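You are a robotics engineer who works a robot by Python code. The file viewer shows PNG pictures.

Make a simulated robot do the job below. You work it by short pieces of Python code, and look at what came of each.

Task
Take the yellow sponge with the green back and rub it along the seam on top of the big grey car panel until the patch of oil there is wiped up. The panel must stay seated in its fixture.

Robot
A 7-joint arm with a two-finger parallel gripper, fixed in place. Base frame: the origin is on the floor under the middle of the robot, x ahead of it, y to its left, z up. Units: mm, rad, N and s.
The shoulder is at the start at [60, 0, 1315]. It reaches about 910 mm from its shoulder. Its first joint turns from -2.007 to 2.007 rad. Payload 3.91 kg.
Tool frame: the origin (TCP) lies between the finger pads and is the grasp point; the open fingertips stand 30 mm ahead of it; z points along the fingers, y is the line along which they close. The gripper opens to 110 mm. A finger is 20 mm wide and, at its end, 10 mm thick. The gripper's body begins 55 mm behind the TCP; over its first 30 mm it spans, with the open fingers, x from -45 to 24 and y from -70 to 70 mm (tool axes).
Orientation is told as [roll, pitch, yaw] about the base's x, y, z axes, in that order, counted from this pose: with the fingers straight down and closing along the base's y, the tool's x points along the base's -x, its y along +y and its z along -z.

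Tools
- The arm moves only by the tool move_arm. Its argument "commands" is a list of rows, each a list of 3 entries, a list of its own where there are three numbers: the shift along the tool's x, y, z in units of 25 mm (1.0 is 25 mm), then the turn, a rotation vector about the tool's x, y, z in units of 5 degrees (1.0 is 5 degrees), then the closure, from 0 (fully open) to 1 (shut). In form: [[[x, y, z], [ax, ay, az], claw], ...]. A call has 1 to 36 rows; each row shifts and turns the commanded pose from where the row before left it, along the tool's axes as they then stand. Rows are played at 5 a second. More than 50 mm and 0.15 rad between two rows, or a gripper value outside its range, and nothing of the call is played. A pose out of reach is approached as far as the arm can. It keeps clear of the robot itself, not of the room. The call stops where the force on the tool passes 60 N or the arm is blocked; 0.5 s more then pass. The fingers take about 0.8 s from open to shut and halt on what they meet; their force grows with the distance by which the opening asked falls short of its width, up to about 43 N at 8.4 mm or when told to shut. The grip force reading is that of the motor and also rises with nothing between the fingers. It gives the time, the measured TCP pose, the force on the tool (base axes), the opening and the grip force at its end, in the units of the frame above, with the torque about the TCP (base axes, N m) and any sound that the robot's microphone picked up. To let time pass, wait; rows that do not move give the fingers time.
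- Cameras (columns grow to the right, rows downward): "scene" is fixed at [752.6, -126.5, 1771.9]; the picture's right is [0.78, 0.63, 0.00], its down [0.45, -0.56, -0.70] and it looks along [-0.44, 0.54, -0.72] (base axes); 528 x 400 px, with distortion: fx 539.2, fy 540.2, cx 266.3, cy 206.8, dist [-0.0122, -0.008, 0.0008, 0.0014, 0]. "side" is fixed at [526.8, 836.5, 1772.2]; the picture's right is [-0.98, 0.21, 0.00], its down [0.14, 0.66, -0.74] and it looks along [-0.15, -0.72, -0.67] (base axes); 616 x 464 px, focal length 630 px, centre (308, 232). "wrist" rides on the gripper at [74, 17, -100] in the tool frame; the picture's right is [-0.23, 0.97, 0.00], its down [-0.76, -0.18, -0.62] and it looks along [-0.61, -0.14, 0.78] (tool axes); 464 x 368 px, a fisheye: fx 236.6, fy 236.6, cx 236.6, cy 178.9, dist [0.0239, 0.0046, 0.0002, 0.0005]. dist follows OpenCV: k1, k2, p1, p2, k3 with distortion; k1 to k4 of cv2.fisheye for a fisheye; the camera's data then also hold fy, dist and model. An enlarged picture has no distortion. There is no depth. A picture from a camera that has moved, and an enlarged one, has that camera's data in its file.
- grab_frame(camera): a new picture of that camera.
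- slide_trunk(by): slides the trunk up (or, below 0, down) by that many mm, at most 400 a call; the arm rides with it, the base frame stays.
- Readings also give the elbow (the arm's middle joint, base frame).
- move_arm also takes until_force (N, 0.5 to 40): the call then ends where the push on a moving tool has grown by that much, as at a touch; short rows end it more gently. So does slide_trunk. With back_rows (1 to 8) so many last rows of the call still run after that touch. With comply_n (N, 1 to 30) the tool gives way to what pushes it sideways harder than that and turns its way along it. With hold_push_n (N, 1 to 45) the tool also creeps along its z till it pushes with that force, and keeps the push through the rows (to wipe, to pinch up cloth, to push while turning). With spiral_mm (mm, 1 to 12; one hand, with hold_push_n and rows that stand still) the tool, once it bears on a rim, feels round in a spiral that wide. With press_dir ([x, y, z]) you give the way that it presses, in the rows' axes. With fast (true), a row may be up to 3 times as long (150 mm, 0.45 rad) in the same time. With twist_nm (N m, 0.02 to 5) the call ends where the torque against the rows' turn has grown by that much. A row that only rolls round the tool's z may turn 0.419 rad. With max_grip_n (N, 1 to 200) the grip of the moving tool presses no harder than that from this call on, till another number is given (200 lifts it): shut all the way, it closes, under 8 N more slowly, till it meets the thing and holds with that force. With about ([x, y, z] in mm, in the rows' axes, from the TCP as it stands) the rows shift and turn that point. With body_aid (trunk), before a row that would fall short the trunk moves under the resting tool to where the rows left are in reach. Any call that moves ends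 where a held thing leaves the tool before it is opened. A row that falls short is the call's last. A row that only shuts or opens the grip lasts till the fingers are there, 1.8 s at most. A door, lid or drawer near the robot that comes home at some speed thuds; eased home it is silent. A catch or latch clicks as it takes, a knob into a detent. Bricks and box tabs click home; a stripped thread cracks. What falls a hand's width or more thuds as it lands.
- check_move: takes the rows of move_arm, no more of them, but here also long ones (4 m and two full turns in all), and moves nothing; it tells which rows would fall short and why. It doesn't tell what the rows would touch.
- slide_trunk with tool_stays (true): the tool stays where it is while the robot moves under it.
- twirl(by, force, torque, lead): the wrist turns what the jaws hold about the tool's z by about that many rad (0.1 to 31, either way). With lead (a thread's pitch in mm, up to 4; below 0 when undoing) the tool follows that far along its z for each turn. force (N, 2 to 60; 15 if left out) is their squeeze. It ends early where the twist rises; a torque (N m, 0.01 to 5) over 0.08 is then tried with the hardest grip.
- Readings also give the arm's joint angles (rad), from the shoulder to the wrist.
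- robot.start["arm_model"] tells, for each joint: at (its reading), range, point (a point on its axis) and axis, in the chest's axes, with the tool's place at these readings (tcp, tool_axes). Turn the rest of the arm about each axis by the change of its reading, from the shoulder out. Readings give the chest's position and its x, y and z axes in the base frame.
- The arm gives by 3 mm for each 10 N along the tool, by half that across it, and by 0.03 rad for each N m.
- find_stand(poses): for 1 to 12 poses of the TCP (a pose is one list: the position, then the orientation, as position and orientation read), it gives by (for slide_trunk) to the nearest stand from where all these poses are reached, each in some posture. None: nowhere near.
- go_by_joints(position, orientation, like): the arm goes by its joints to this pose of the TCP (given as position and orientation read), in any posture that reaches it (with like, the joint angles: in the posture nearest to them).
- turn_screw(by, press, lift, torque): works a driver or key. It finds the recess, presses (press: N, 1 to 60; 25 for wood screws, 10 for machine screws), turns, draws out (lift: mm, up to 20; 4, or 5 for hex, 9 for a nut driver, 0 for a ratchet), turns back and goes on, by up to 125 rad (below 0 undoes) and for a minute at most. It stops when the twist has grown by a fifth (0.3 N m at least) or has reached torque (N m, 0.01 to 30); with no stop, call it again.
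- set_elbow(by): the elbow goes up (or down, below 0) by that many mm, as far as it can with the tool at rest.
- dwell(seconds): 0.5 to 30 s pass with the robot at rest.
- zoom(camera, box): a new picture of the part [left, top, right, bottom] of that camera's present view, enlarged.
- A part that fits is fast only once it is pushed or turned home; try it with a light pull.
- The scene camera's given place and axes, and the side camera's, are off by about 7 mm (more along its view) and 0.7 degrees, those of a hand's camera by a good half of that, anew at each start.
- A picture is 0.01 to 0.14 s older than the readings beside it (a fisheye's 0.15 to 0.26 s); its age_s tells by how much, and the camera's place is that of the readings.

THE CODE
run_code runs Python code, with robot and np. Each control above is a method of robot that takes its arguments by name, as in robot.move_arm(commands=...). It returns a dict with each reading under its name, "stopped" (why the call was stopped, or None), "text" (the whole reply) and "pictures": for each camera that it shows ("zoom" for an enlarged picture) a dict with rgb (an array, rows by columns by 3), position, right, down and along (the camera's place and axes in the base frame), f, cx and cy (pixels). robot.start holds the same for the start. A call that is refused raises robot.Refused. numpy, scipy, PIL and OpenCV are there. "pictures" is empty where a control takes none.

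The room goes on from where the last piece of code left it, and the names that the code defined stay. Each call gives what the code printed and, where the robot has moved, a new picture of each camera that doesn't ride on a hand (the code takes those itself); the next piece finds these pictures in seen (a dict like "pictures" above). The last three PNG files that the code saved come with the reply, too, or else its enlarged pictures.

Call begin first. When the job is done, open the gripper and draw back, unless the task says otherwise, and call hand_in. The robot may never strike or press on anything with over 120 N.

Request:
begin()

```text
The code runs in /workdir/runs/start0.
time: 0.0
position: [233.0, 406.8, 1330.9]
orientation: [-0.002, 0.0, 0.0]
ft_force: [0.6, 0.0, 0.3]
moment: [-0.03, 0.0, 0.04]
width: 110.0
finger_force: 0.1
joint angles: [-0.974, 0.333, 0.246, 1.81, -0.094, 1.011, 1.258]
elbow: [145.8, 139.7, 1670.0]
trunk travel left (down, up): [-900.0, 90.0]
chest position: [-0.3, 0.3, 1314.9]
chest axes: [[1.0, 0.0004, -0.0001], [-0.0004, 1.0, -0.0001], [0.0001, 0.0001, 1.0]]
at 0 s; pictures: scene, side
```

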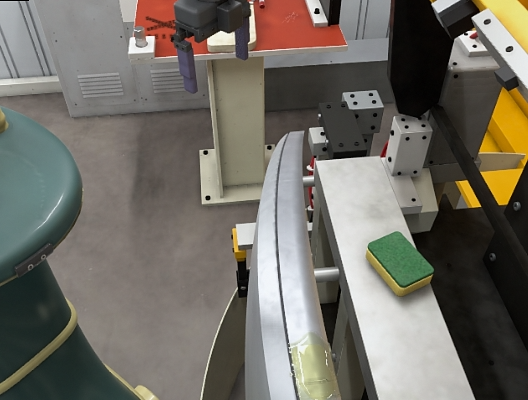

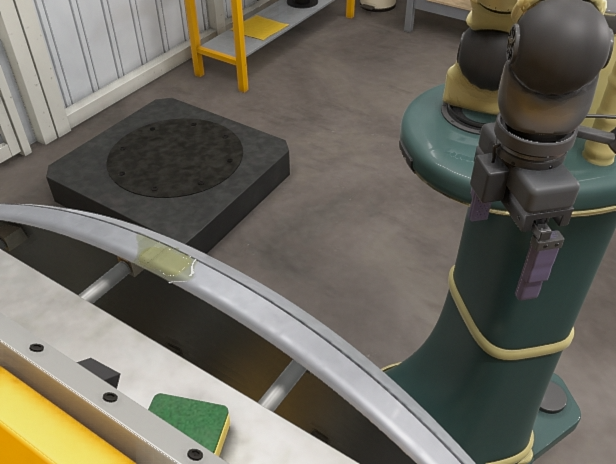

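```python
print(robot.start.keys())
print(robot.start['arm_model'])
for k,v in robot.start['pictures'].items():
    print(k,{a:b for a,b in v.items() if a!='rgb'})
from PIL import Image
r=robot.grab_frame(camera='wrist')
print(r['text'])
w=r['pictures']['wrist']
print({a:b for a,b in w.items() if a!='rgb'})
Image.fromarray(w['rgb']).resize((928,736),Image.LANCZOS).save('w.png')
z1=robot.zoom(camera='scene',box=[240,200,480,400])['pictures']['zoom']
Image.fromarray(z1['rgb']).save('z1.png')
print({a:b for a,b in z1.items() if a!='rgb'}, z1['rgb'].shape)
z2=robot.zoom(camera='side',box=[60,200,360,464])['pictures']['zoom']
Image.fromarray(z2['rgb']).save('z2.png')
print({a:b for a,b in z2.items() if a!='rgb'}, z2['rgb'].shape)
```

```text
dict_keys(['stopped', 'text', 'time', 'position', 'orientation', 'ft_force', 'moment', 'width', 'finger_force', 'joint angles', 'elbow', 'trunk travel left (down, up)', 'chest position', 'chest axes', 'pictures', 'arm_model'])
{'at': [-0.97459, 0.33283, 0.24627, 1.81026, -0.0946, 1.00985, 1.25786], 'range': [[-1.95477, 1.95477], [-0.31416, 2.70526], [-2.56563, 2.56563], [0.03491, 2.56563], [-2.86234, 2.86234], [-2.00713, 2.00713], [-3.00197, 3.00197]], 'point': [[59.9, -0.1, -99.8], [59.8, -0.2, 0.2], [81.2, 31.3, 110.4], [142.8, 138.4, 355.5], [178.2, 236.6, 334.2], [233.4, 407.2, 221.5], [233.5, 407.2, 151.5]], 'axis': [[0.0001, 0.0001, -1.0], [-0.8274, 0.5615, 0.0], [0.1833, 0.2702, 0.9452], [-0.9319, 0.3539, 0.0796], [0.2605, 0.8058, -0.5319], [-0.9516, 0.3074, -0.0004], [0.0004, 0.0, -1.0]], 'slides': [False, False, False, False, False, False, False], 'tcp': [233.5, 407.2, 16.5], 'tool_axes': [[-1.0, -0.0004, -0.0004], [-0.0004, 1.0, 0.0], [0.0004, 0.0, -1.0]]}
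scene {'position': array([ 752.6, -126.5, 1771.9]), 'right': array([0.7801, 0.6257, 0.    ]), 'down': array([ 0.4495, -0.5604, -0.6957]), 'along': array([-0.4353,  0.5427, -0.7184]), 'f': 539.2, 'cx': 266.3, 'cy': 206.8, 'fy': 540.2, 'dist': array([-0.0122, -0.008 ,  0.0008,  0.0014,  0.    ]), 'model': 'radial', 'age_s': 0.106}
wrist {'position': array([ 160.3,  425.3, 1431.9]), 'right': array([2.260e-01, 9.741e-01, 5.000e-04]), 'down': array([ 0.762 , -0.177 ,  0.6228]), 'along': array([ 0.6068, -0.1403, -0.7824]), 'f': 236.6, 'cx': 236.6, 'cy': 178.9, 'fy': 236.6, 'dist': array([0.0239, 0.0046, 0.0002, 0.0005]), 'model': 'fisheye', 'age_s': 0.202}
side {'position': array([ 526.8,  836.5, 1772.2]), 'right': array([-0.9779,  0.2089,  0.    ]), 'down': array([ 0.1409,  0.6598, -0.7381]), 'along': array([-0.1542, -0.7219, -0.6746]), 'f': 629.9, 'cx': 308.0, 'cy': 232.0, 'age_s': 0.12}
taken
{'position': array([ 160.3,  425.3, 1431.9]), 'right': array([2.260e-01, 9.741e-01, 5.000e-04]), 'down': array([ 0.762 , -0.177 ,  0.6228]), 'along': array([ 0.6068, -0.1403, -0.7824]), 'f': 236.6, 'cx': 236.6, 'cy': 178.9, 'fy': 236.6, 'dist': array([0.0239, 0.0046, 0.0002, 0.0005]), 'model': 'fisheye', 'age_s': 0.202}
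{'position': array([ 752.6, -126.5, 1771.9]), 'right': array([0.7801, 0.6257, 0.    ]), 'down': array([ 0.4495, -0.5604, -0.6957]), 'along': array([-0.4353,  0.5427, -0.7184]), 'f': 1076.0, 'cx': 76.8, 'cy': 13.7, 'age_s': 0.106} (399, 528, 3)
{'position': array([ 526.8,  836.5, 1772.2]), 'right': array([-0.9779,  0.2089,  0.    ]), 'down': array([ 0.1409,  0.6598, -0.7381]), 'along': array([-0.1542, -0.7219, -0.6746]), 'f': 1107.1, 'cx': 480.2, 'cy': 56.2, 'age_s': 0.12} (464, 616, 3)
at 0 s; pictures: w.png, z1.png, z2.png
```

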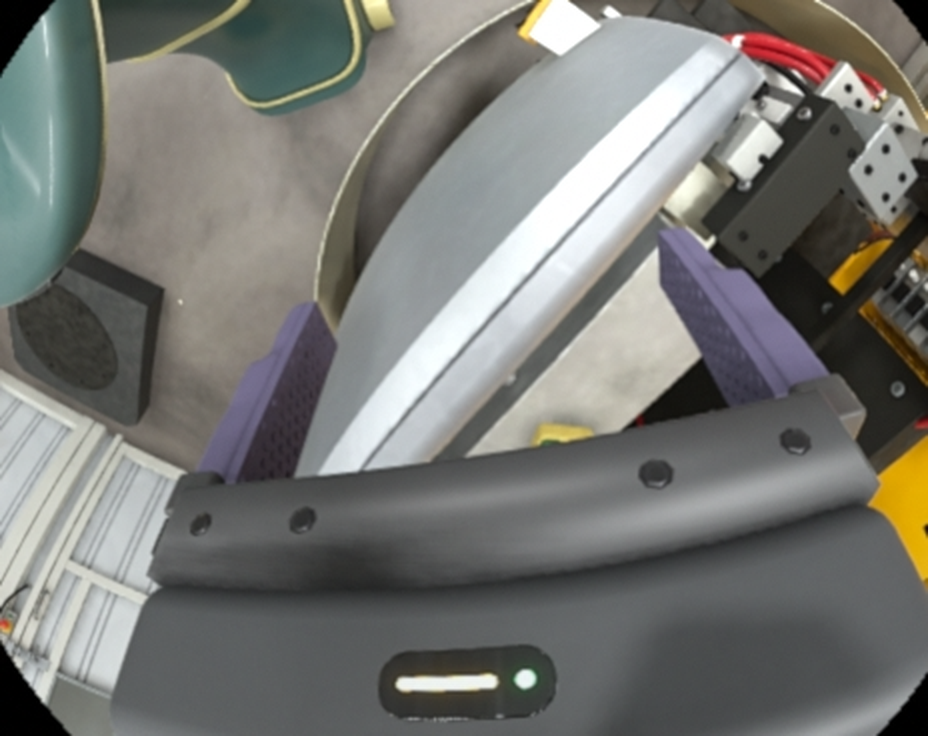

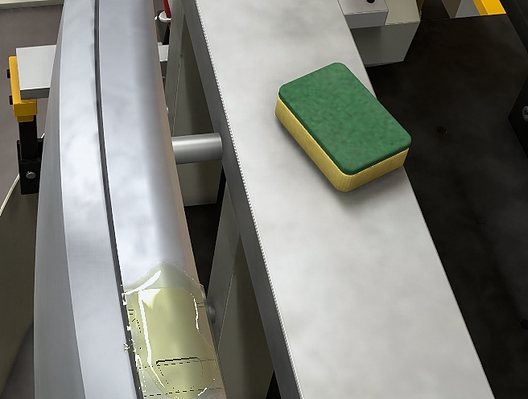

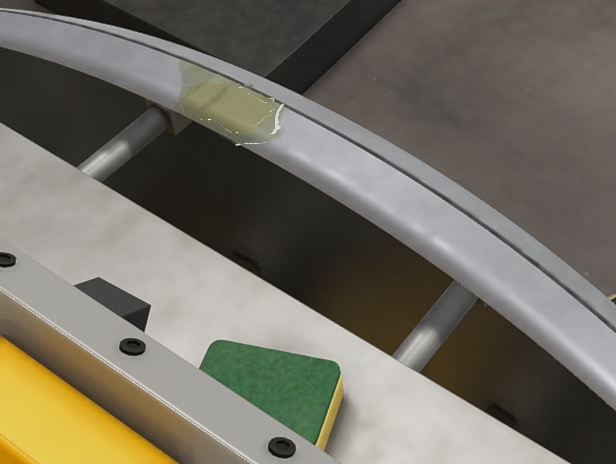

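```python
import cv2
from scipy.spatial.transform import Rotation as Rot
def save(p,name,s=1):
    im=Image.fromarray(p['rgb'])
    if s!=1: im=im.resize((int(im.width*s),int(im.height*s)),Image.LANCZOS)
    im.save(name)
def ray(p,u,v):
    if p.get('model')=='fisheye':
        K=np.array([[p['f'],0,p['cx']],[0,p['fy'],p['cy']],[0,0,1]])
        xd=(u-p['cx'])/p['f']; yd=(v-p['cy'])/p['fy']; td=np.hypot(xd,yd); k=p['dist']; t=td
        for _ in range(20): t=td/(1+k[0]*t**2+k[1]*t**4+k[2]*t**6+k[3]*t**8)
        s=np.sin(t)/max(td,1e-9)
        d=p['right']*xd*s+p['down']*yd*s+p['along']*np.cos(t)
    else:
        if p.get('model')=='radial':
            K=np.array([[p['f'],0,p['cx']],[0,p['fy'],p['cy']],[0,0,1]])
            x,y=cv2.undistortPoints(np.array([[[u,v]]],float),K,p['dist'])[0,0]
        else:
            x=(u-p['cx'])/p['f'];y=(v-p['cy'])/p['f']
        d=p['right']*x+p['down']*y+p['along']
    return np.array(p['position'],float),d/np.linalg.norm(d)
def proj(p,X):
    d=np.array(X,float)-p['position']; c=np.array([d@p['right'],d@p['down'],d@p['along']])
    if p.get('model')=='fisheye':
        r=np.hypot(c[0],c[1]); t=np.arctan2(r,c[2]); k=p['dist']
        td=t*(1+k[0]*t**2+k[1]*t**4+k[2]*t**6+k[3]*t**8)
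        return np.array([p['cx']+p['f']*td*c[0]/r,p['cy']+p['fy']*td*c[1]/r])
    if p.get('model')=='radial':
        K=np.array([[p['f'],0,p['cx']],[0,p['fy'],p['cy']],[0,0,1]])
        return cv2.projectPoints(c[None],np.zeros(3),np.zeros(3),K,p['dist'])[0][0,0]
    return np.array([p['cx']+p['f']*c[0]/c[2],p['cy']+p['f']*c[1]/c[2]])
def tri(*rays):
    A=np.zeros((3,3));b=np.zeros(3)
    for o,d in rays:
        M=np.eye(3)-np.outer(d,d);A+=M;b+=M@o
    X=np.linalg.solve(A,b)
    return X,[round(float(np.linalg.norm(np.cross(X-o,d))),1) for o,d in rays]
def onz(r,z):
    o,d=r; return o+d*(z-o[2])/d[2]
np.set_printoptions(precision=1,suppress=True)
S0=robot.start['pictures']
sa=robot.zoom(camera='scene',box=[350,222,450,302])['pictures']['zoom']; save(sa,'a.png',1.5)
sb=robot.zoom(camera='side',box=[135,380,245,464])['pictures']['zoom']; save(sb,'b.png',1.5)
print(sa['rgb'].shape,sb['rgb'].shape)
```

```text
(399, 528, 3) (464, 616, 3)
at 0 s; pictures: a.png, b.png
```

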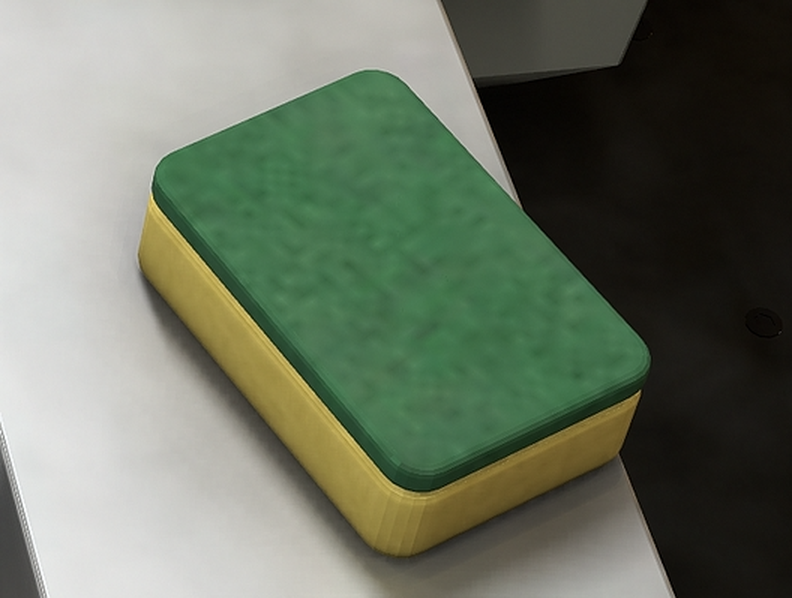

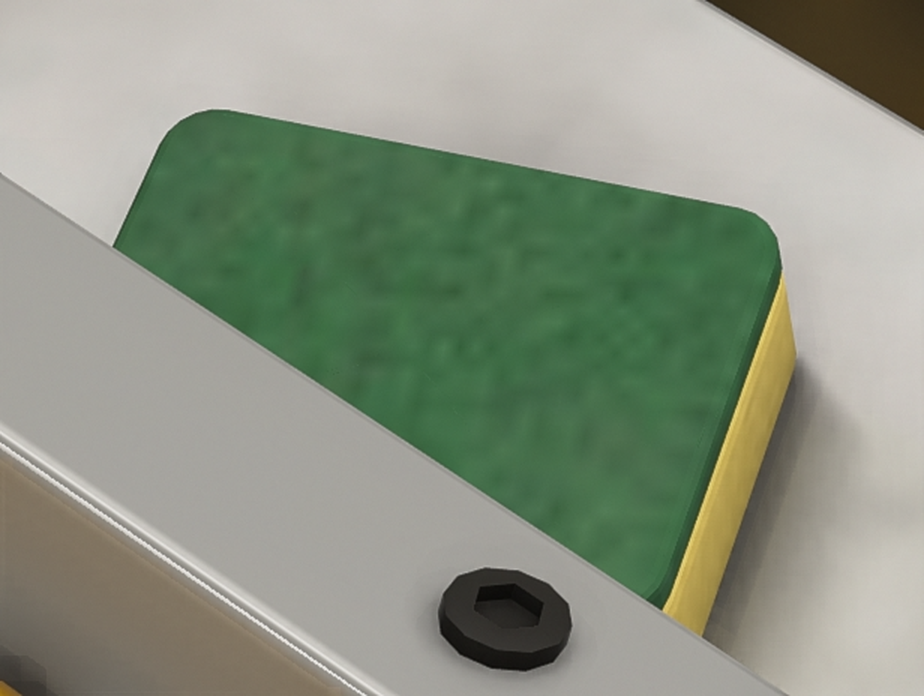

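```python
oa=robot.zoom(camera='scene',box=[255,315,367,400])['pictures']['zoom']; save(oa,'c.png',1.5)
ob=robot.zoom(camera='side',box=[110,215,220,298])['pictures']['zoom']; save(ob,'d.png',1.5)
```

```text
at 0 s; pictures: c.png, d.png
```

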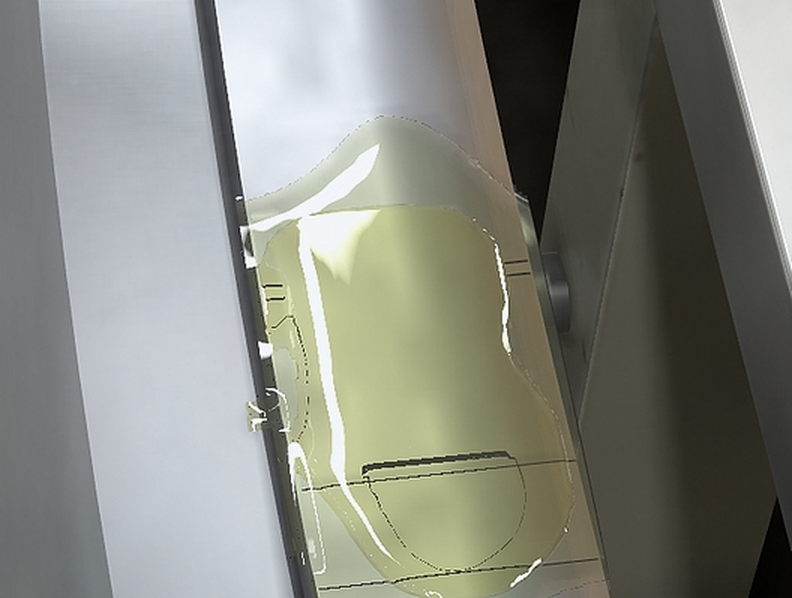

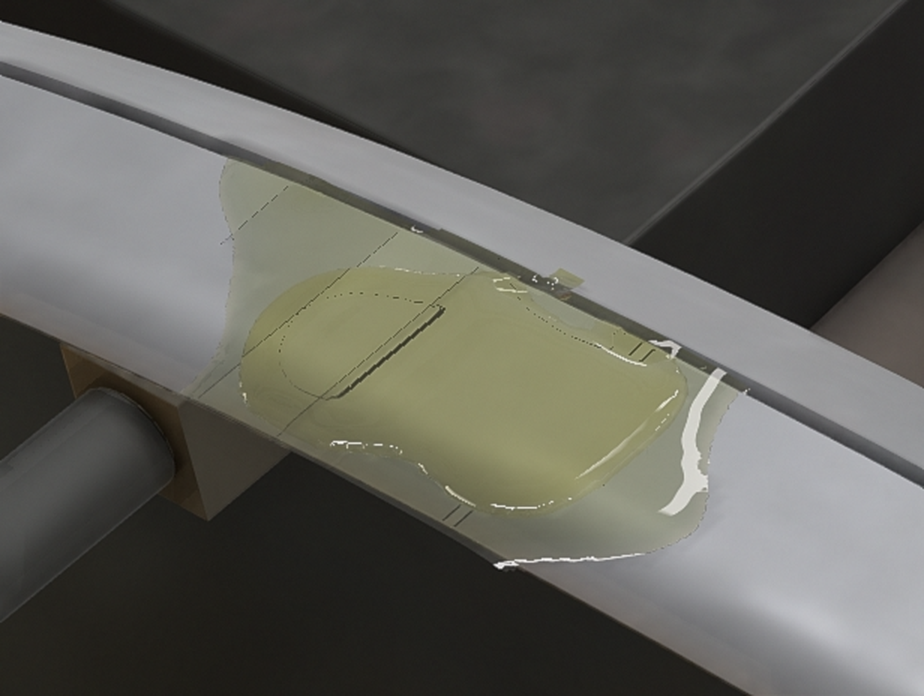

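```python
def R(p,u,v,s=1.5): return ray(p,u/s,v/s)
# sharp corner estimates of top face
print('c1',tri(R(sa,412,490),R(sb,178,101)))
print('c2',tri(R(sa,143,163),R(sb,783,215)))
for z in (1090,1100,1110):
    print(z,[onz(R(sa,*q),z) for q in [(412,490),(143,163),(380,58),(662,362)]])
print('oil')
print(tri(R(oa,365,468),R(ob,443,310)))
print(tri(R(oa,508,455),R(ob,333,397)))
print(tri(R(oa,252,415),R(ob,570,275)))
print(tri(R(oa,240,200),R(ob,745,392)))
print(tri(R(oa,385,117),R(ob,700,525)))
print(tri(R(oa,520,197),R(ob,497,567)))
print(tri(R(oa,515,268),R(ob,458,515)))
print(tri(R(oa,273,292),R(ob,641,348)))
```

```text
c1 (array([ 615.9,  371. , 1108.9]), [1.7, 1.7])
c2 (array([ 530.4,  409.4, 1110.5]), [2.3, 2.3])
1090 [array([ 610.3,  384.8, 1090. ]), array([ 521.2,  425.7, 1090. ]), array([ 546.6,  485.8, 1090. ]), array([ 635.3,  447.1, 1090. ])]
1100 [array([ 612.3,  377.3, 1100. ]), array([ 524.5,  417.6, 1100. ]), array([ 549.7,  476.9, 1100. ]), array([ 637.1,  438.7, 1100. ])]
1110 [array([ 614.4,  369.8, 1110. ]), array([ 527.9,  409.5, 1110. ]), array([ 552.7,  467.9, 1110. ]), array([ 638.8,  430.2, 1110. ])]
oil
(array([ 595.9,  150. , 1132.7]), [0.3, 0.3])
(array([ 614.8,  167.9, 1133.1]), [0.6, 0.6])
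(array([ 574. ,  145.6, 1132.5]), [0.2, 0.2])
(array([ 546.1,  179.5, 1131.2]), [0.6, 0.6])
(array([ 556.7,  210.5, 1132.2]), [0.1, 0.1])
(array([ 588.4,  212.6, 1132.4]), [1.8, 1.8])
(array([ 595.1,  199.7, 1132.4]), [0.8, 0.8])
(array([ 562.8,  167.2, 1133.3]), [0.5, 0.5])
at 0 s; pictures: none, as the robot has not moved
```

```python
ea=robot.zoom(camera='scene',box=[300,0,528,175])['pictures']['zoom']; save(ea,'a.png',1.5)
eb=robot.zoom(camera='side',box=[0,270,260,464])['pictures']['zoom']; save(eb,'b.png',1.5)
save(S0['scene'],'c.png',2)
```

```text
at 0 s; pictures: a.png, b.png, c.png
```

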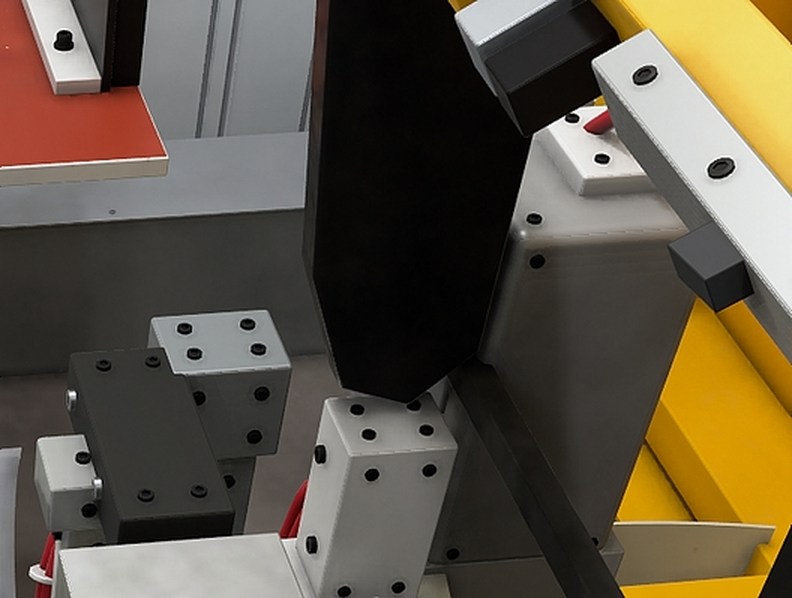

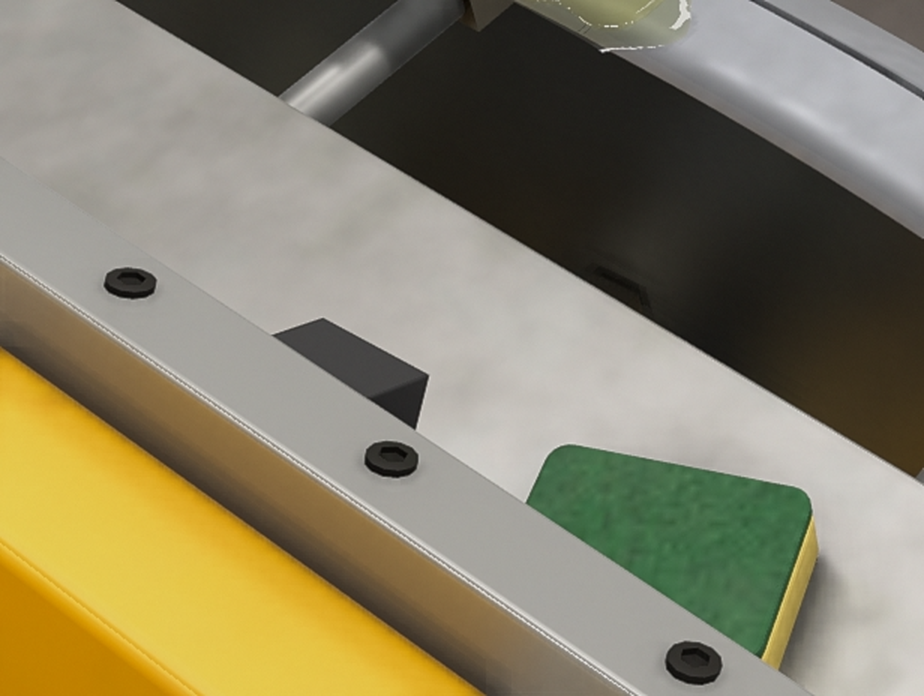

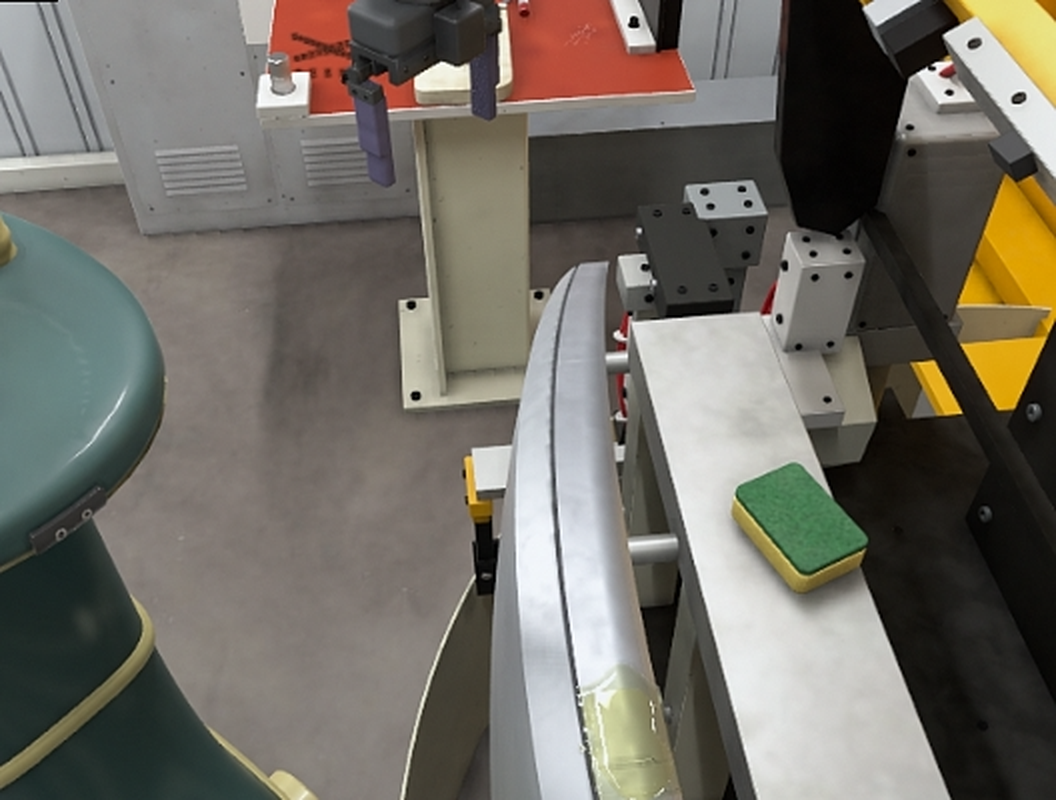

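```python
for a in [(645,73),(721,167)]:
    for b in [(130,282),(391,458),(693,661)]:
        print(a,b,tri(R(ea,*a),R(eb,*b)))
for a in [(667,245),(705,281),(745,260),(712,221)]:
    for b in [(323,319),(428,376)]:
        print(a,b,tri(R(ea,*a),R(eb,*b)))
# beam edges at z=1080
for q in [(632,322),(762,313),(755,798),(945,798)]:
    print(q,onz(R(S0['scene'],*q,s=2),1080))
for q in [(120,0),(920,478)]:
    print(q,onz(R(eb,*q),1080))
```

```text
(645, 73) (130, 282) (array([ 605.7,  555.2, 1452.4]), [37.5, 37.5])
(645, 73) (391, 458) (array([ 580.5,  589. , 1430.7]), [21.8, 21.8])
(645, 73) (693, 661) (array([ 550.7,  630.2, 1407.8]), [3.9, 3.9])
(721, 167) (130, 282) (array([ 629.1,  541.6, 1430.7]), [21.2, 21.2])
(721, 167) (391, 458) (array([ 603.3,  577.4, 1407.3]), [3.4, 3.4])
(721, 167) (693, 661) (array([ 573. ,  620.9, 1383. ]), [17.0, 17.0])
(667, 245) (323, 319) (array([ 612.2,  531.8, 1396.7]), [11.2, 11.2])
(667, 245) (428, 376) (array([ 600.9,  545.1, 1387.5]), [3.2, 3.2])
(705, 281) (323, 319) (array([ 622.2,  527.5, 1389.1]), [3.0, 3.0])
(705, 281) (428, 376) (array([ 610.9,  541. , 1379.7]), [5.4, 5.4])
(745, 260) (323, 319) (array([ 625.8,  534.9, 1397. ]), [2.7, 2.7])
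(745, 260) (428, 376) (array([ 614.8,  548.3, 1388.2]), [11.1, 11.1])
(712, 221) (323, 319) (array([ 616.2,  540.5, 1405.7]), [4.7, 4.7])
(712, 221) (428, 376) (array([ 605.3,  553.7, 1397.1]), [3.3, 3.3])
(632, 322) [ 331.3  553.3 1080. ]
(762, 313) [ 423.1  644.2 1080. ]
(755, 798) [ 670.7  211.7 1080. ]
(945, 798) [ 769.5  290.6 1080. ]
(120, 0) [ 796.7   88.3 1080. ]
(920, 478) [ 495.3  393.7 1080. ]
at 0 s; pictures: none, as the robot has not moved
```

```python
R0=np.diag([-1.,1,-1])
def Rm(o): return Rot.from_euler('xyz',o).as_matrix()@R0
def eul(M): return Rot.from_matrix(M@R0.T).as_euler('xyz')
st={'last':robot.start}
def cur():
    r=st['last']; return np.array(r['position'],float),Rm(r['orientation'])
def rows_path(poses,claw,p0=None,M0=None):
    if p0 is None: p0,M0=cur()
    rows=[]
    for p,M in poses:
        d=M0.T@(np.array(p)-p0); w=Rot.from_matrix(M0.T@M).as_rotvec()
        rows.append([(d/25).tolist(),(np.degrees(w)/5).tolist(),claw]); p0,M0=np.array(p,float),M
    return rows
def interp(p0,M0,p,M,step=25,astep=0.08):
    p=np.array(p,float); w=Rot.from_matrix(M0.T@M).as_rotvec()
    n=max(1,int(np.ceil(np.linalg.norm(p-p0)/step)),int(np.ceil(np.linalg.norm(w)/astep)))
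    return [(p0+(p-p0)*i/n,M0@Rot.from_rotvec(w*i/n).as_matrix()) for i in range(1,n+1)]
def show(r):
    print('t',r['time'],'pos',r['position'],'ori',r['orientation'],'F',r['ft_force'],'M',r['moment'],'w',r['width'],'ff',r['finger_force'],'stop',r['stopped'])
def mv(rows,verbose=True,**k):
    r=robot.move_arm(commands=rows,**k); st['last']=r
    if verbose: show(r)
    return r
def go(p,o,claw,step=25,astep=0.08,**k):
    p0,M0=cur(); M=Rm(o) if np.ndim(o)==1 else o
    return mv(rows_path(interp(p0,M0,p,M,step,astep),claw),**k)
yg=np.radians(-24.5)
p0,M0=cur()
rows=rows_path(interp(p0,M0,[510,340,1260],Rm([0,0,yg])),0)
print(robot.check_move(commands=rows)['text'])
r=mv(rows); print(r['text'])
w1=robot.grab_frame(camera='wrist')['pictures']['wrist']; save(w1,'w.png',2)
```

```text
every row is in reach
t 3.0 pos [510.2, 342.4, 1261.4] ori [0.003, 0.001, -0.424] F [-0.6, -0.6, 0.6] M [-0.01, -0.01, 0.0] w 110.0 ff 0.0 stop None
time: 3.0
position: [510.2, 342.4, 1261.4]
orientation: [0.003, 0.001, -0.424]
ft_force: [-0.6, -0.6, 0.6]
moment: [-0.01, -0.01, 0.0]
width: 110.0
finger_force: 0.0
joint angles: [-0.614, 0.693, 0.058, 1.405, -0.04, 1.04, 1.105]
elbow: [286.5, 161.3, 1588.9]
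joints allow a turn about the tool's z of: [2.618, -4.712]
trunk travel left (down, up): [-900.0, 90.0]
chest position: [-0.6, 0.1, 1314.9]
chest axes: [[1.0, 0.0004, 0.0001], [-0.0004, 1.0, 0.0], [-0.0001, 0.0, 1.0]]
at 3 s; pictures: scene, side, w.png
```

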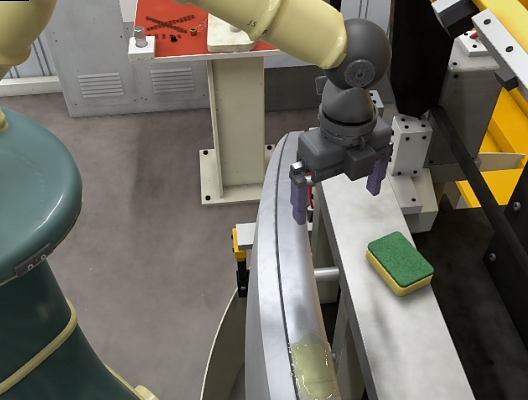

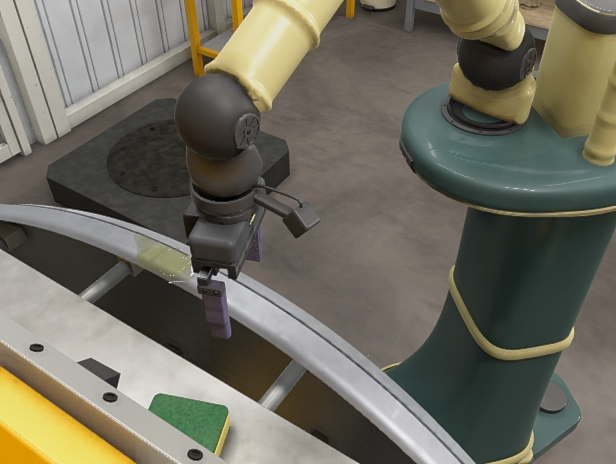

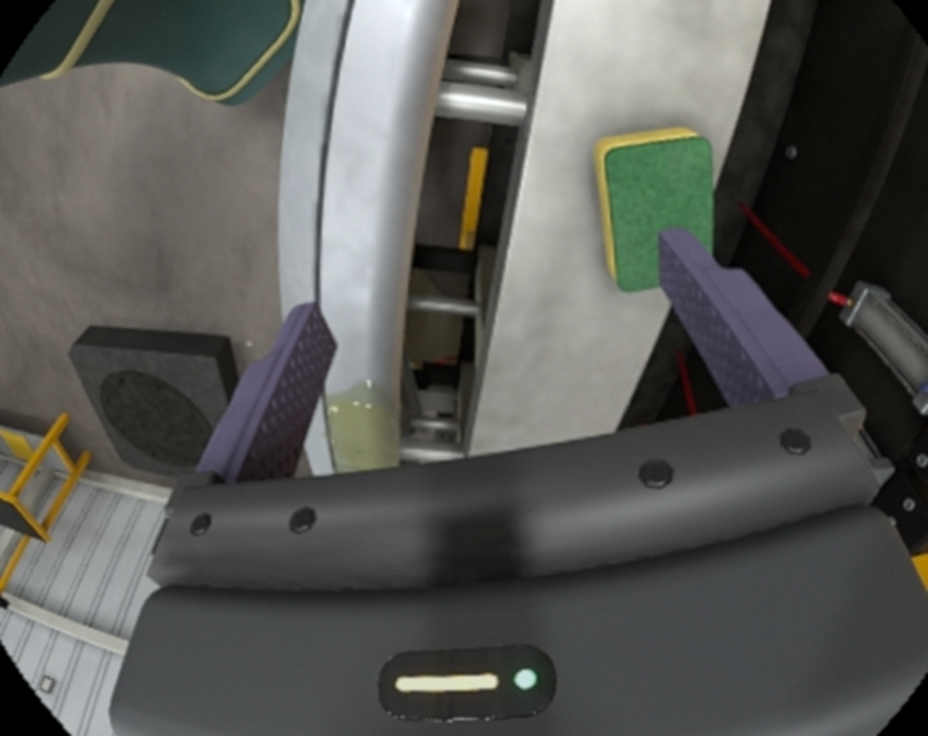

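```python
for q in [(603,148),(712,136),(620,293)]:
    print(onz(R(w1,*q,s=2),1110))
ys=np.radians(-47)
r=go([600,160,1230],[0,0,ys],0)
robot.dwell(seconds=0.5)
w2=robot.grab_frame(camera='wrist')['pictures']['wrist']; save(w2,'w2.png',2)
w2z=robot.zoom(camera='wrist',box=[140,40,340,200])['pictures']['zoom']; save(w2z,'w2z.png',2)
```

```text
[ 537.3  411.6 1110. ]
[ 564.9  470.  1110. ]
[ 624.1  374.7 1110. ]
t 5.3 pos [601.3, 157.0, 1230.1] ori [0.004, -0.001, -0.822] F [-0.1, -0.1, -0.3] M [0.0, -0.02, 0.03] w 110.0 ff 0.1 stop None
at 6 s; pictures: scene, side, w2.png, w2z.png
```

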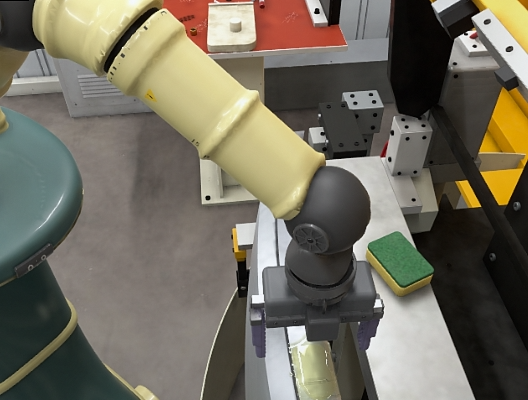

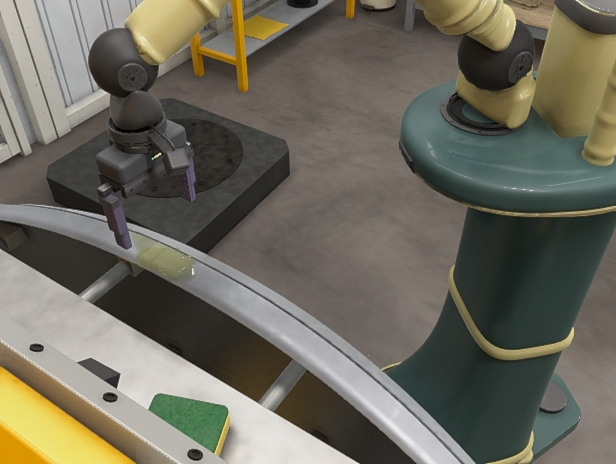

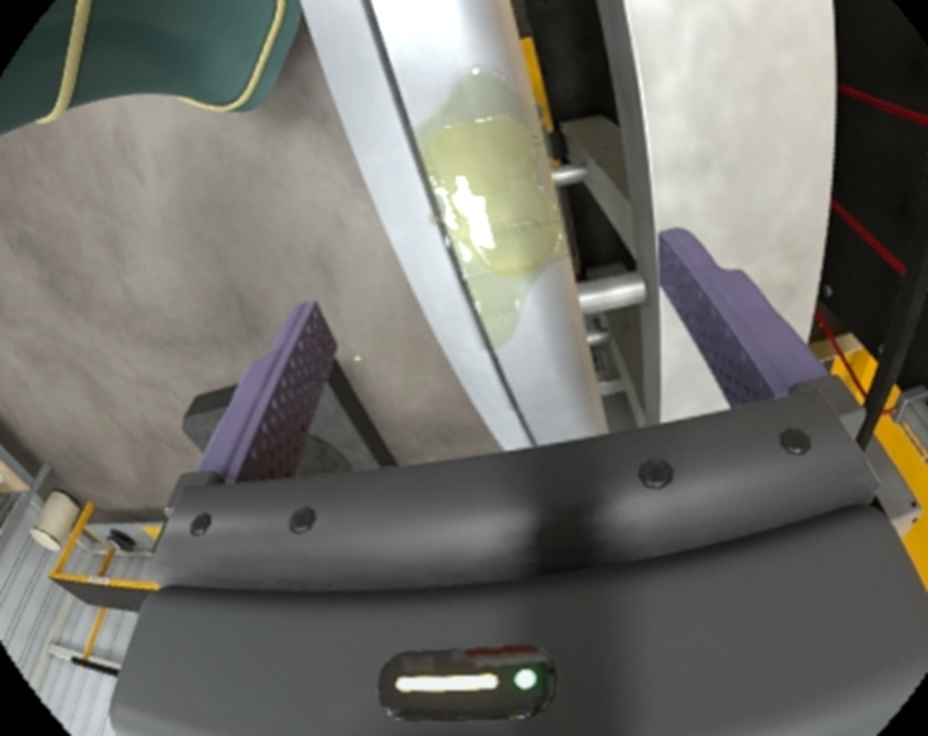

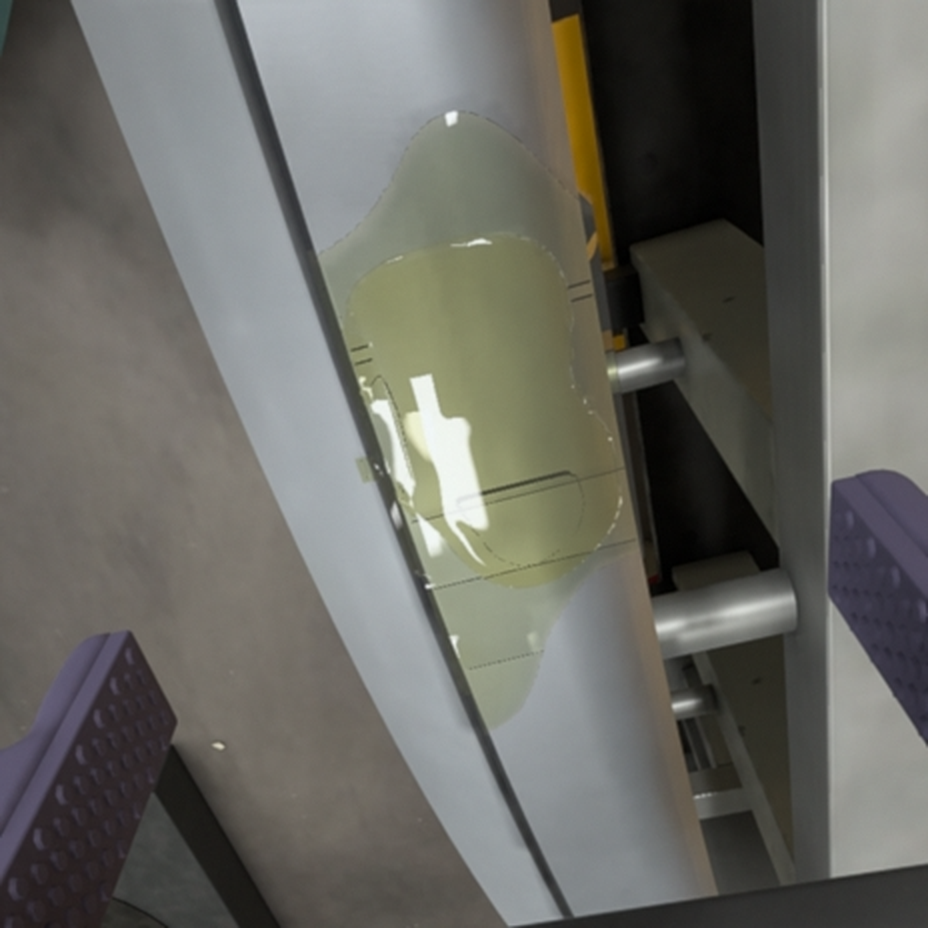

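```python
r=go([535,105,1215],[0,0,ys],0)
robot.dwell(seconds=0.5)
w3=robot.grab_frame(camera='wrist')['pictures']['wrist']; save(w3,'w3.png',2)
w3z=robot.zoom(camera='wrist',box=[230,20,410,200])['pictures']['zoom']; save(w3z,'w3z.png',2)
```

```text
t 7.0 pos [532.4, 105.6, 1215.4] ori [-0.004, -0.001, -0.818] F [1.4, 1.3, -1.0] M [0.02, -0.02, 0.0] w 110.0 ff 0.1 stop None
at 7 s; pictures: scene, side, w3.png, w3z.png
```

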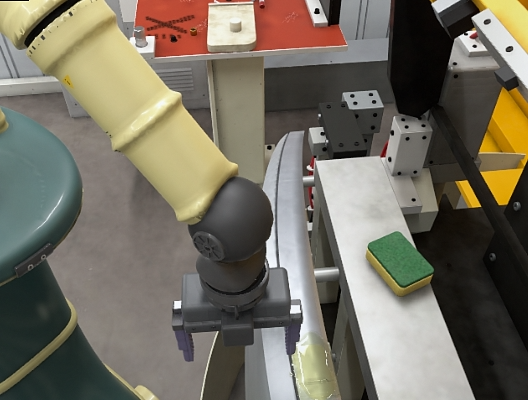

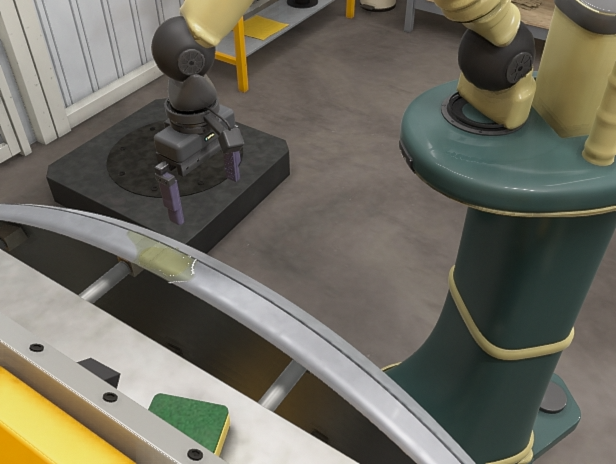

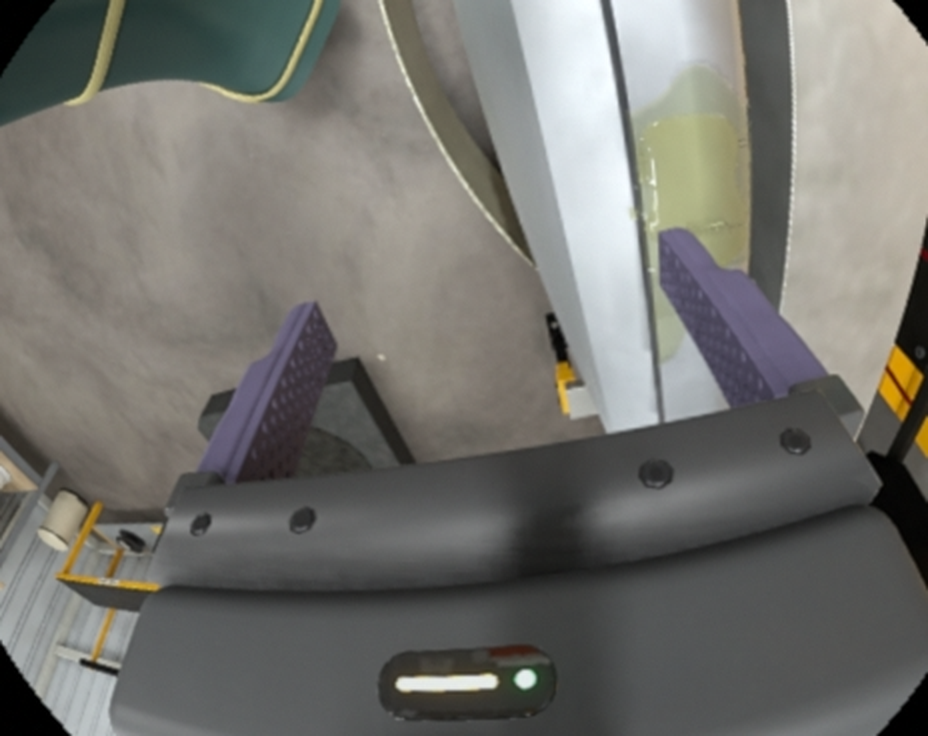

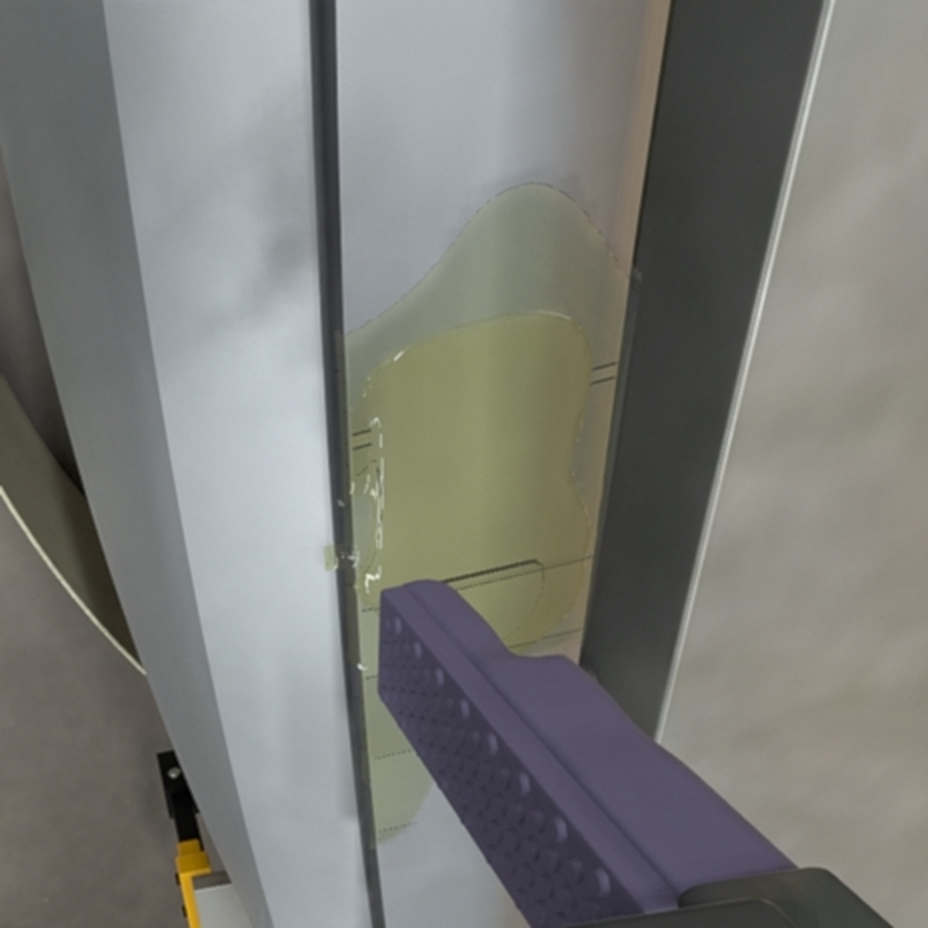

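```python
ob2=robot.zoom(camera='side',box=[110,215,220,298])['pictures']['zoom']; save(ob2,'d.png',1.5)
def R2(p,u,v): return R(p,u,v,2)
print(tri(R2(w2z,360,354),R2(w3z,361,440)))
print(tri(R2(w2z,580,291),R2(w3z,603,373)))
print(tri(R2(w2z,364,469),R2(w3z,329,557)))
print(tri(R2(w2z,570,473),R2(w3z,535,561)))
print(tri(R2(w2z,462,111),R2(w3z,535,183)))
print(tri(R2(w2z,318,256),R2(w3z,343,337)))
print(tri(R2(w2z,470,668),R2(w3z,374,757)))
print(tri(R2(w2z,430,588),R2(w3z,366,678)))
print(tri(R2(w2z,492,727),R2(w3z,378,843)))
```

```text
(array([ 576.6,  166.9, 1130.2]), [0.1, 0.1])
(array([ 609.5,  199.6, 1129.5]), [0.3, 0.3])
(array([ 588.5,  144.8, 1129.1]), [0.3, 0.3])
(array([ 629.6,  167.3, 1128.9]), [0.4, 0.4])
(array([ 573.9,  213.4, 1128.3]), [0.2, 0.2])
(array([ 561.2,  178.8, 1128.2]), [0.2, 0.2])
(array([ 637.7,  109.4, 1127.3]), [0.4, 0.4])
(array([ 615.6,  127.2, 1132.1]), [0.2, 0.2])
(array([ 653.9,   93.4, 1130.9]), [3.5, 3.5])
at 7 s; pictures: d.png
```

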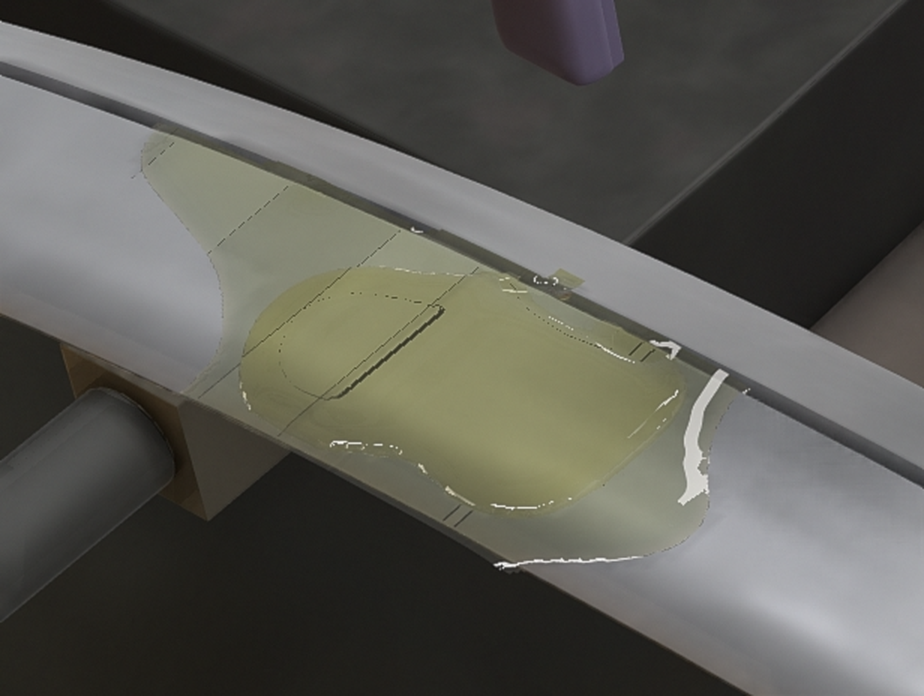

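```python
r=go([575,392,1200],[0,0,yg],0,step=35)
r=go([588,420,1175],[0,0,yg],0,step=15)
robot.dwell(seconds=0.5)
w4=robot.grab_frame(camera='wrist')['pictures']['wrist']; save(w4,'w4.png',2)
w4z=robot.zoom(camera='wrist',box=[130,50,360,240])['pictures']['zoom']; save(w4z,'w4z.png',2)
```

```text
t 9.7 pos [577.1, 392.8, 1196.8] ori [-0.003, 0.008, -0.43] F [0.1, -0.4, -0.4] M [0.04, 0.02, 0.0] w 110.0 ff 0.0 stop None
t 10.9 pos [588.7, 420.7, 1176.1] ori [0.0, -0.004, -0.433] F [-0.3, -0.8, 0.0] M [0.0, -0.01, 0.01] w 110.0 ff 0.1 stop None
at 11 s; pictures: scene, side, w4.png, w4z.png
```

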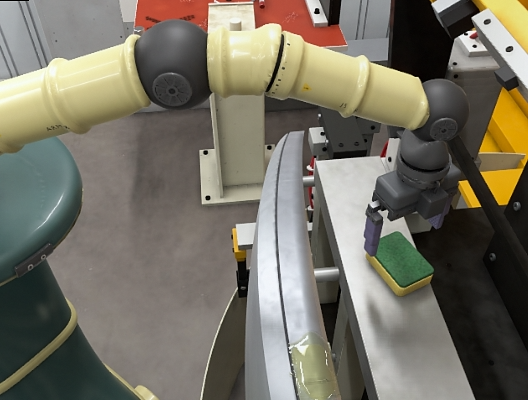

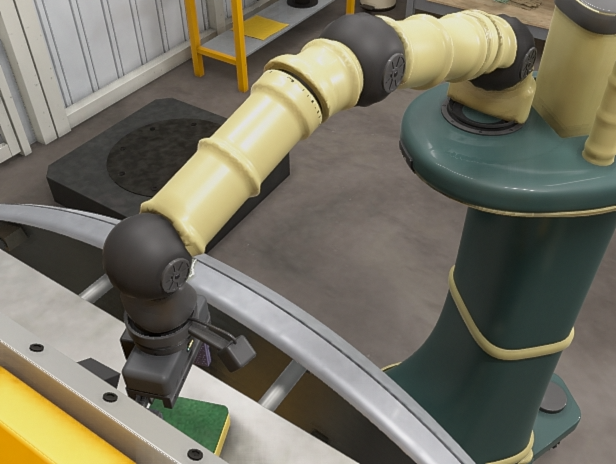

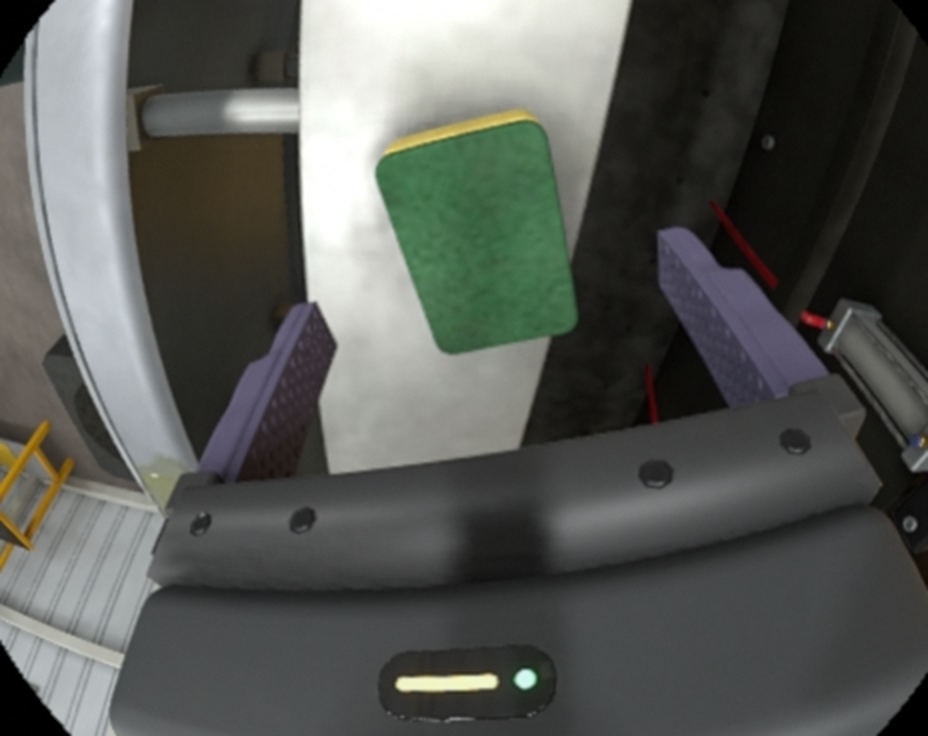

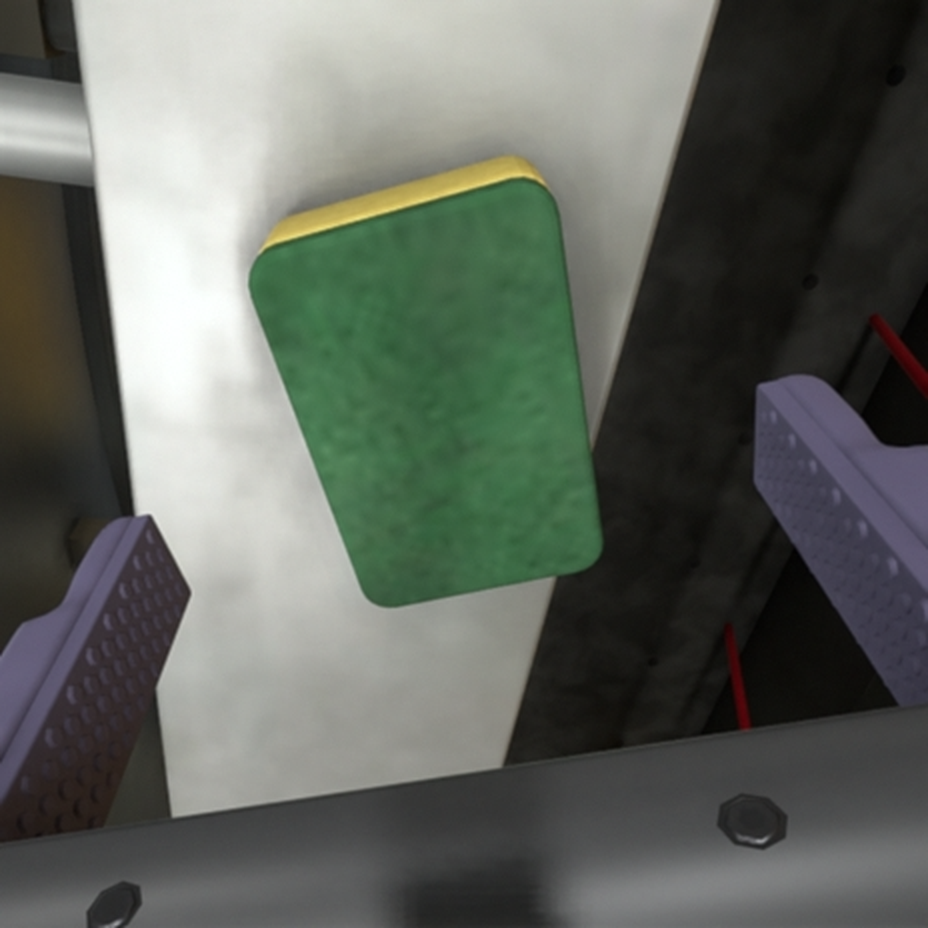

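```python
def green_outline(p):
    im=p['rgb'].astype(int); m=((im[...,1]-im[...,0]>22)&(im[...,1]-im[...,2]>12)).astype(np.uint8)
    n,l,s,c=cv2.connectedComponentsWithStats(m)
    return m,l,s
def fit_rect(p,z,seed):
    m,l,s=green_outline(p); mm=(l==l[int(seed[1]),int(seed[0])]).astype(np.uint8)
    c=max(cv2.findContours(mm,cv2.RETR_EXTERNAL,cv2.CHAIN_APPROX_NONE)[0],key=len)[:,0]
    P=np.array([onz(ray(p,u,v),z)[:2] for u,v in c],np.float32)
    return cv2.minAreaRect(P)
for z in (1100,1105,1110,1115):
    print(z,fit_rect(w4z,z,(215,200)),fit_rect(w1,z,(325,100)))
print(tri(R2(w4z,243,255),R2(w1,603,148)))
p,M=cur()
for q,y in [((150,515),-55),((191,593),-55),((756,386),55),((754,480),55)]:
    o,d=R2(w4z,*q); o=M.T@(o-p); d=M.T@d
    print(q,o+d*(30-o[2])/d[2], o+d*(y-o[1])/d[1])
```

```text
1100 ((599.6746826171875, 419.8653869628906), (66.76025390625, 98.8585433959961), 66.3504867553711) ((599.4271850585938, 422.9083557128906), (66.77910614013672, 96.84767150878906), 66.65138244628906)
1105 ((597.6510009765625, 421.2406311035156), (64.86470794677734, 96.05162811279297), 66.35050201416016) ((596.5573120117188, 422.2765197753906), (65.5007553100586, 94.99371337890625), 66.65140533447266)
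1110 ((595.6273193359375, 422.61578369140625), (62.96919631958008, 93.24476623535156), 66.35051727294922) ((593.687255859375, 421.6445617675781), (64.22246551513672, 93.13984680175781), 66.65142059326172)
1115 ((593.6035766601562, 423.9910888671875), (61.07368087768555, 90.43785095214844), 66.35051727294922) ((590.8173828125, 421.0127868652344), (62.94414520263672, 91.28590393066406), 66.65140533447266)
(array([ 541.1,  411.8, 1101.8]), [1.0, 1.0])
(150, 515) [  7.7 -50.9  30. ] [  3.7 -55.   37.8]
(191, 593) [-11.6 -50.8  30. ] [-16.8 -55.   37.9]
(756, 386) [ 8.1 61.4 30. ] [17.8 55.  10.8]
(754, 480) [-10.7  61.6  30. ] [ 2.2 55.  10.3]
at 11 s; pictures: none, as the robot has not moved
```

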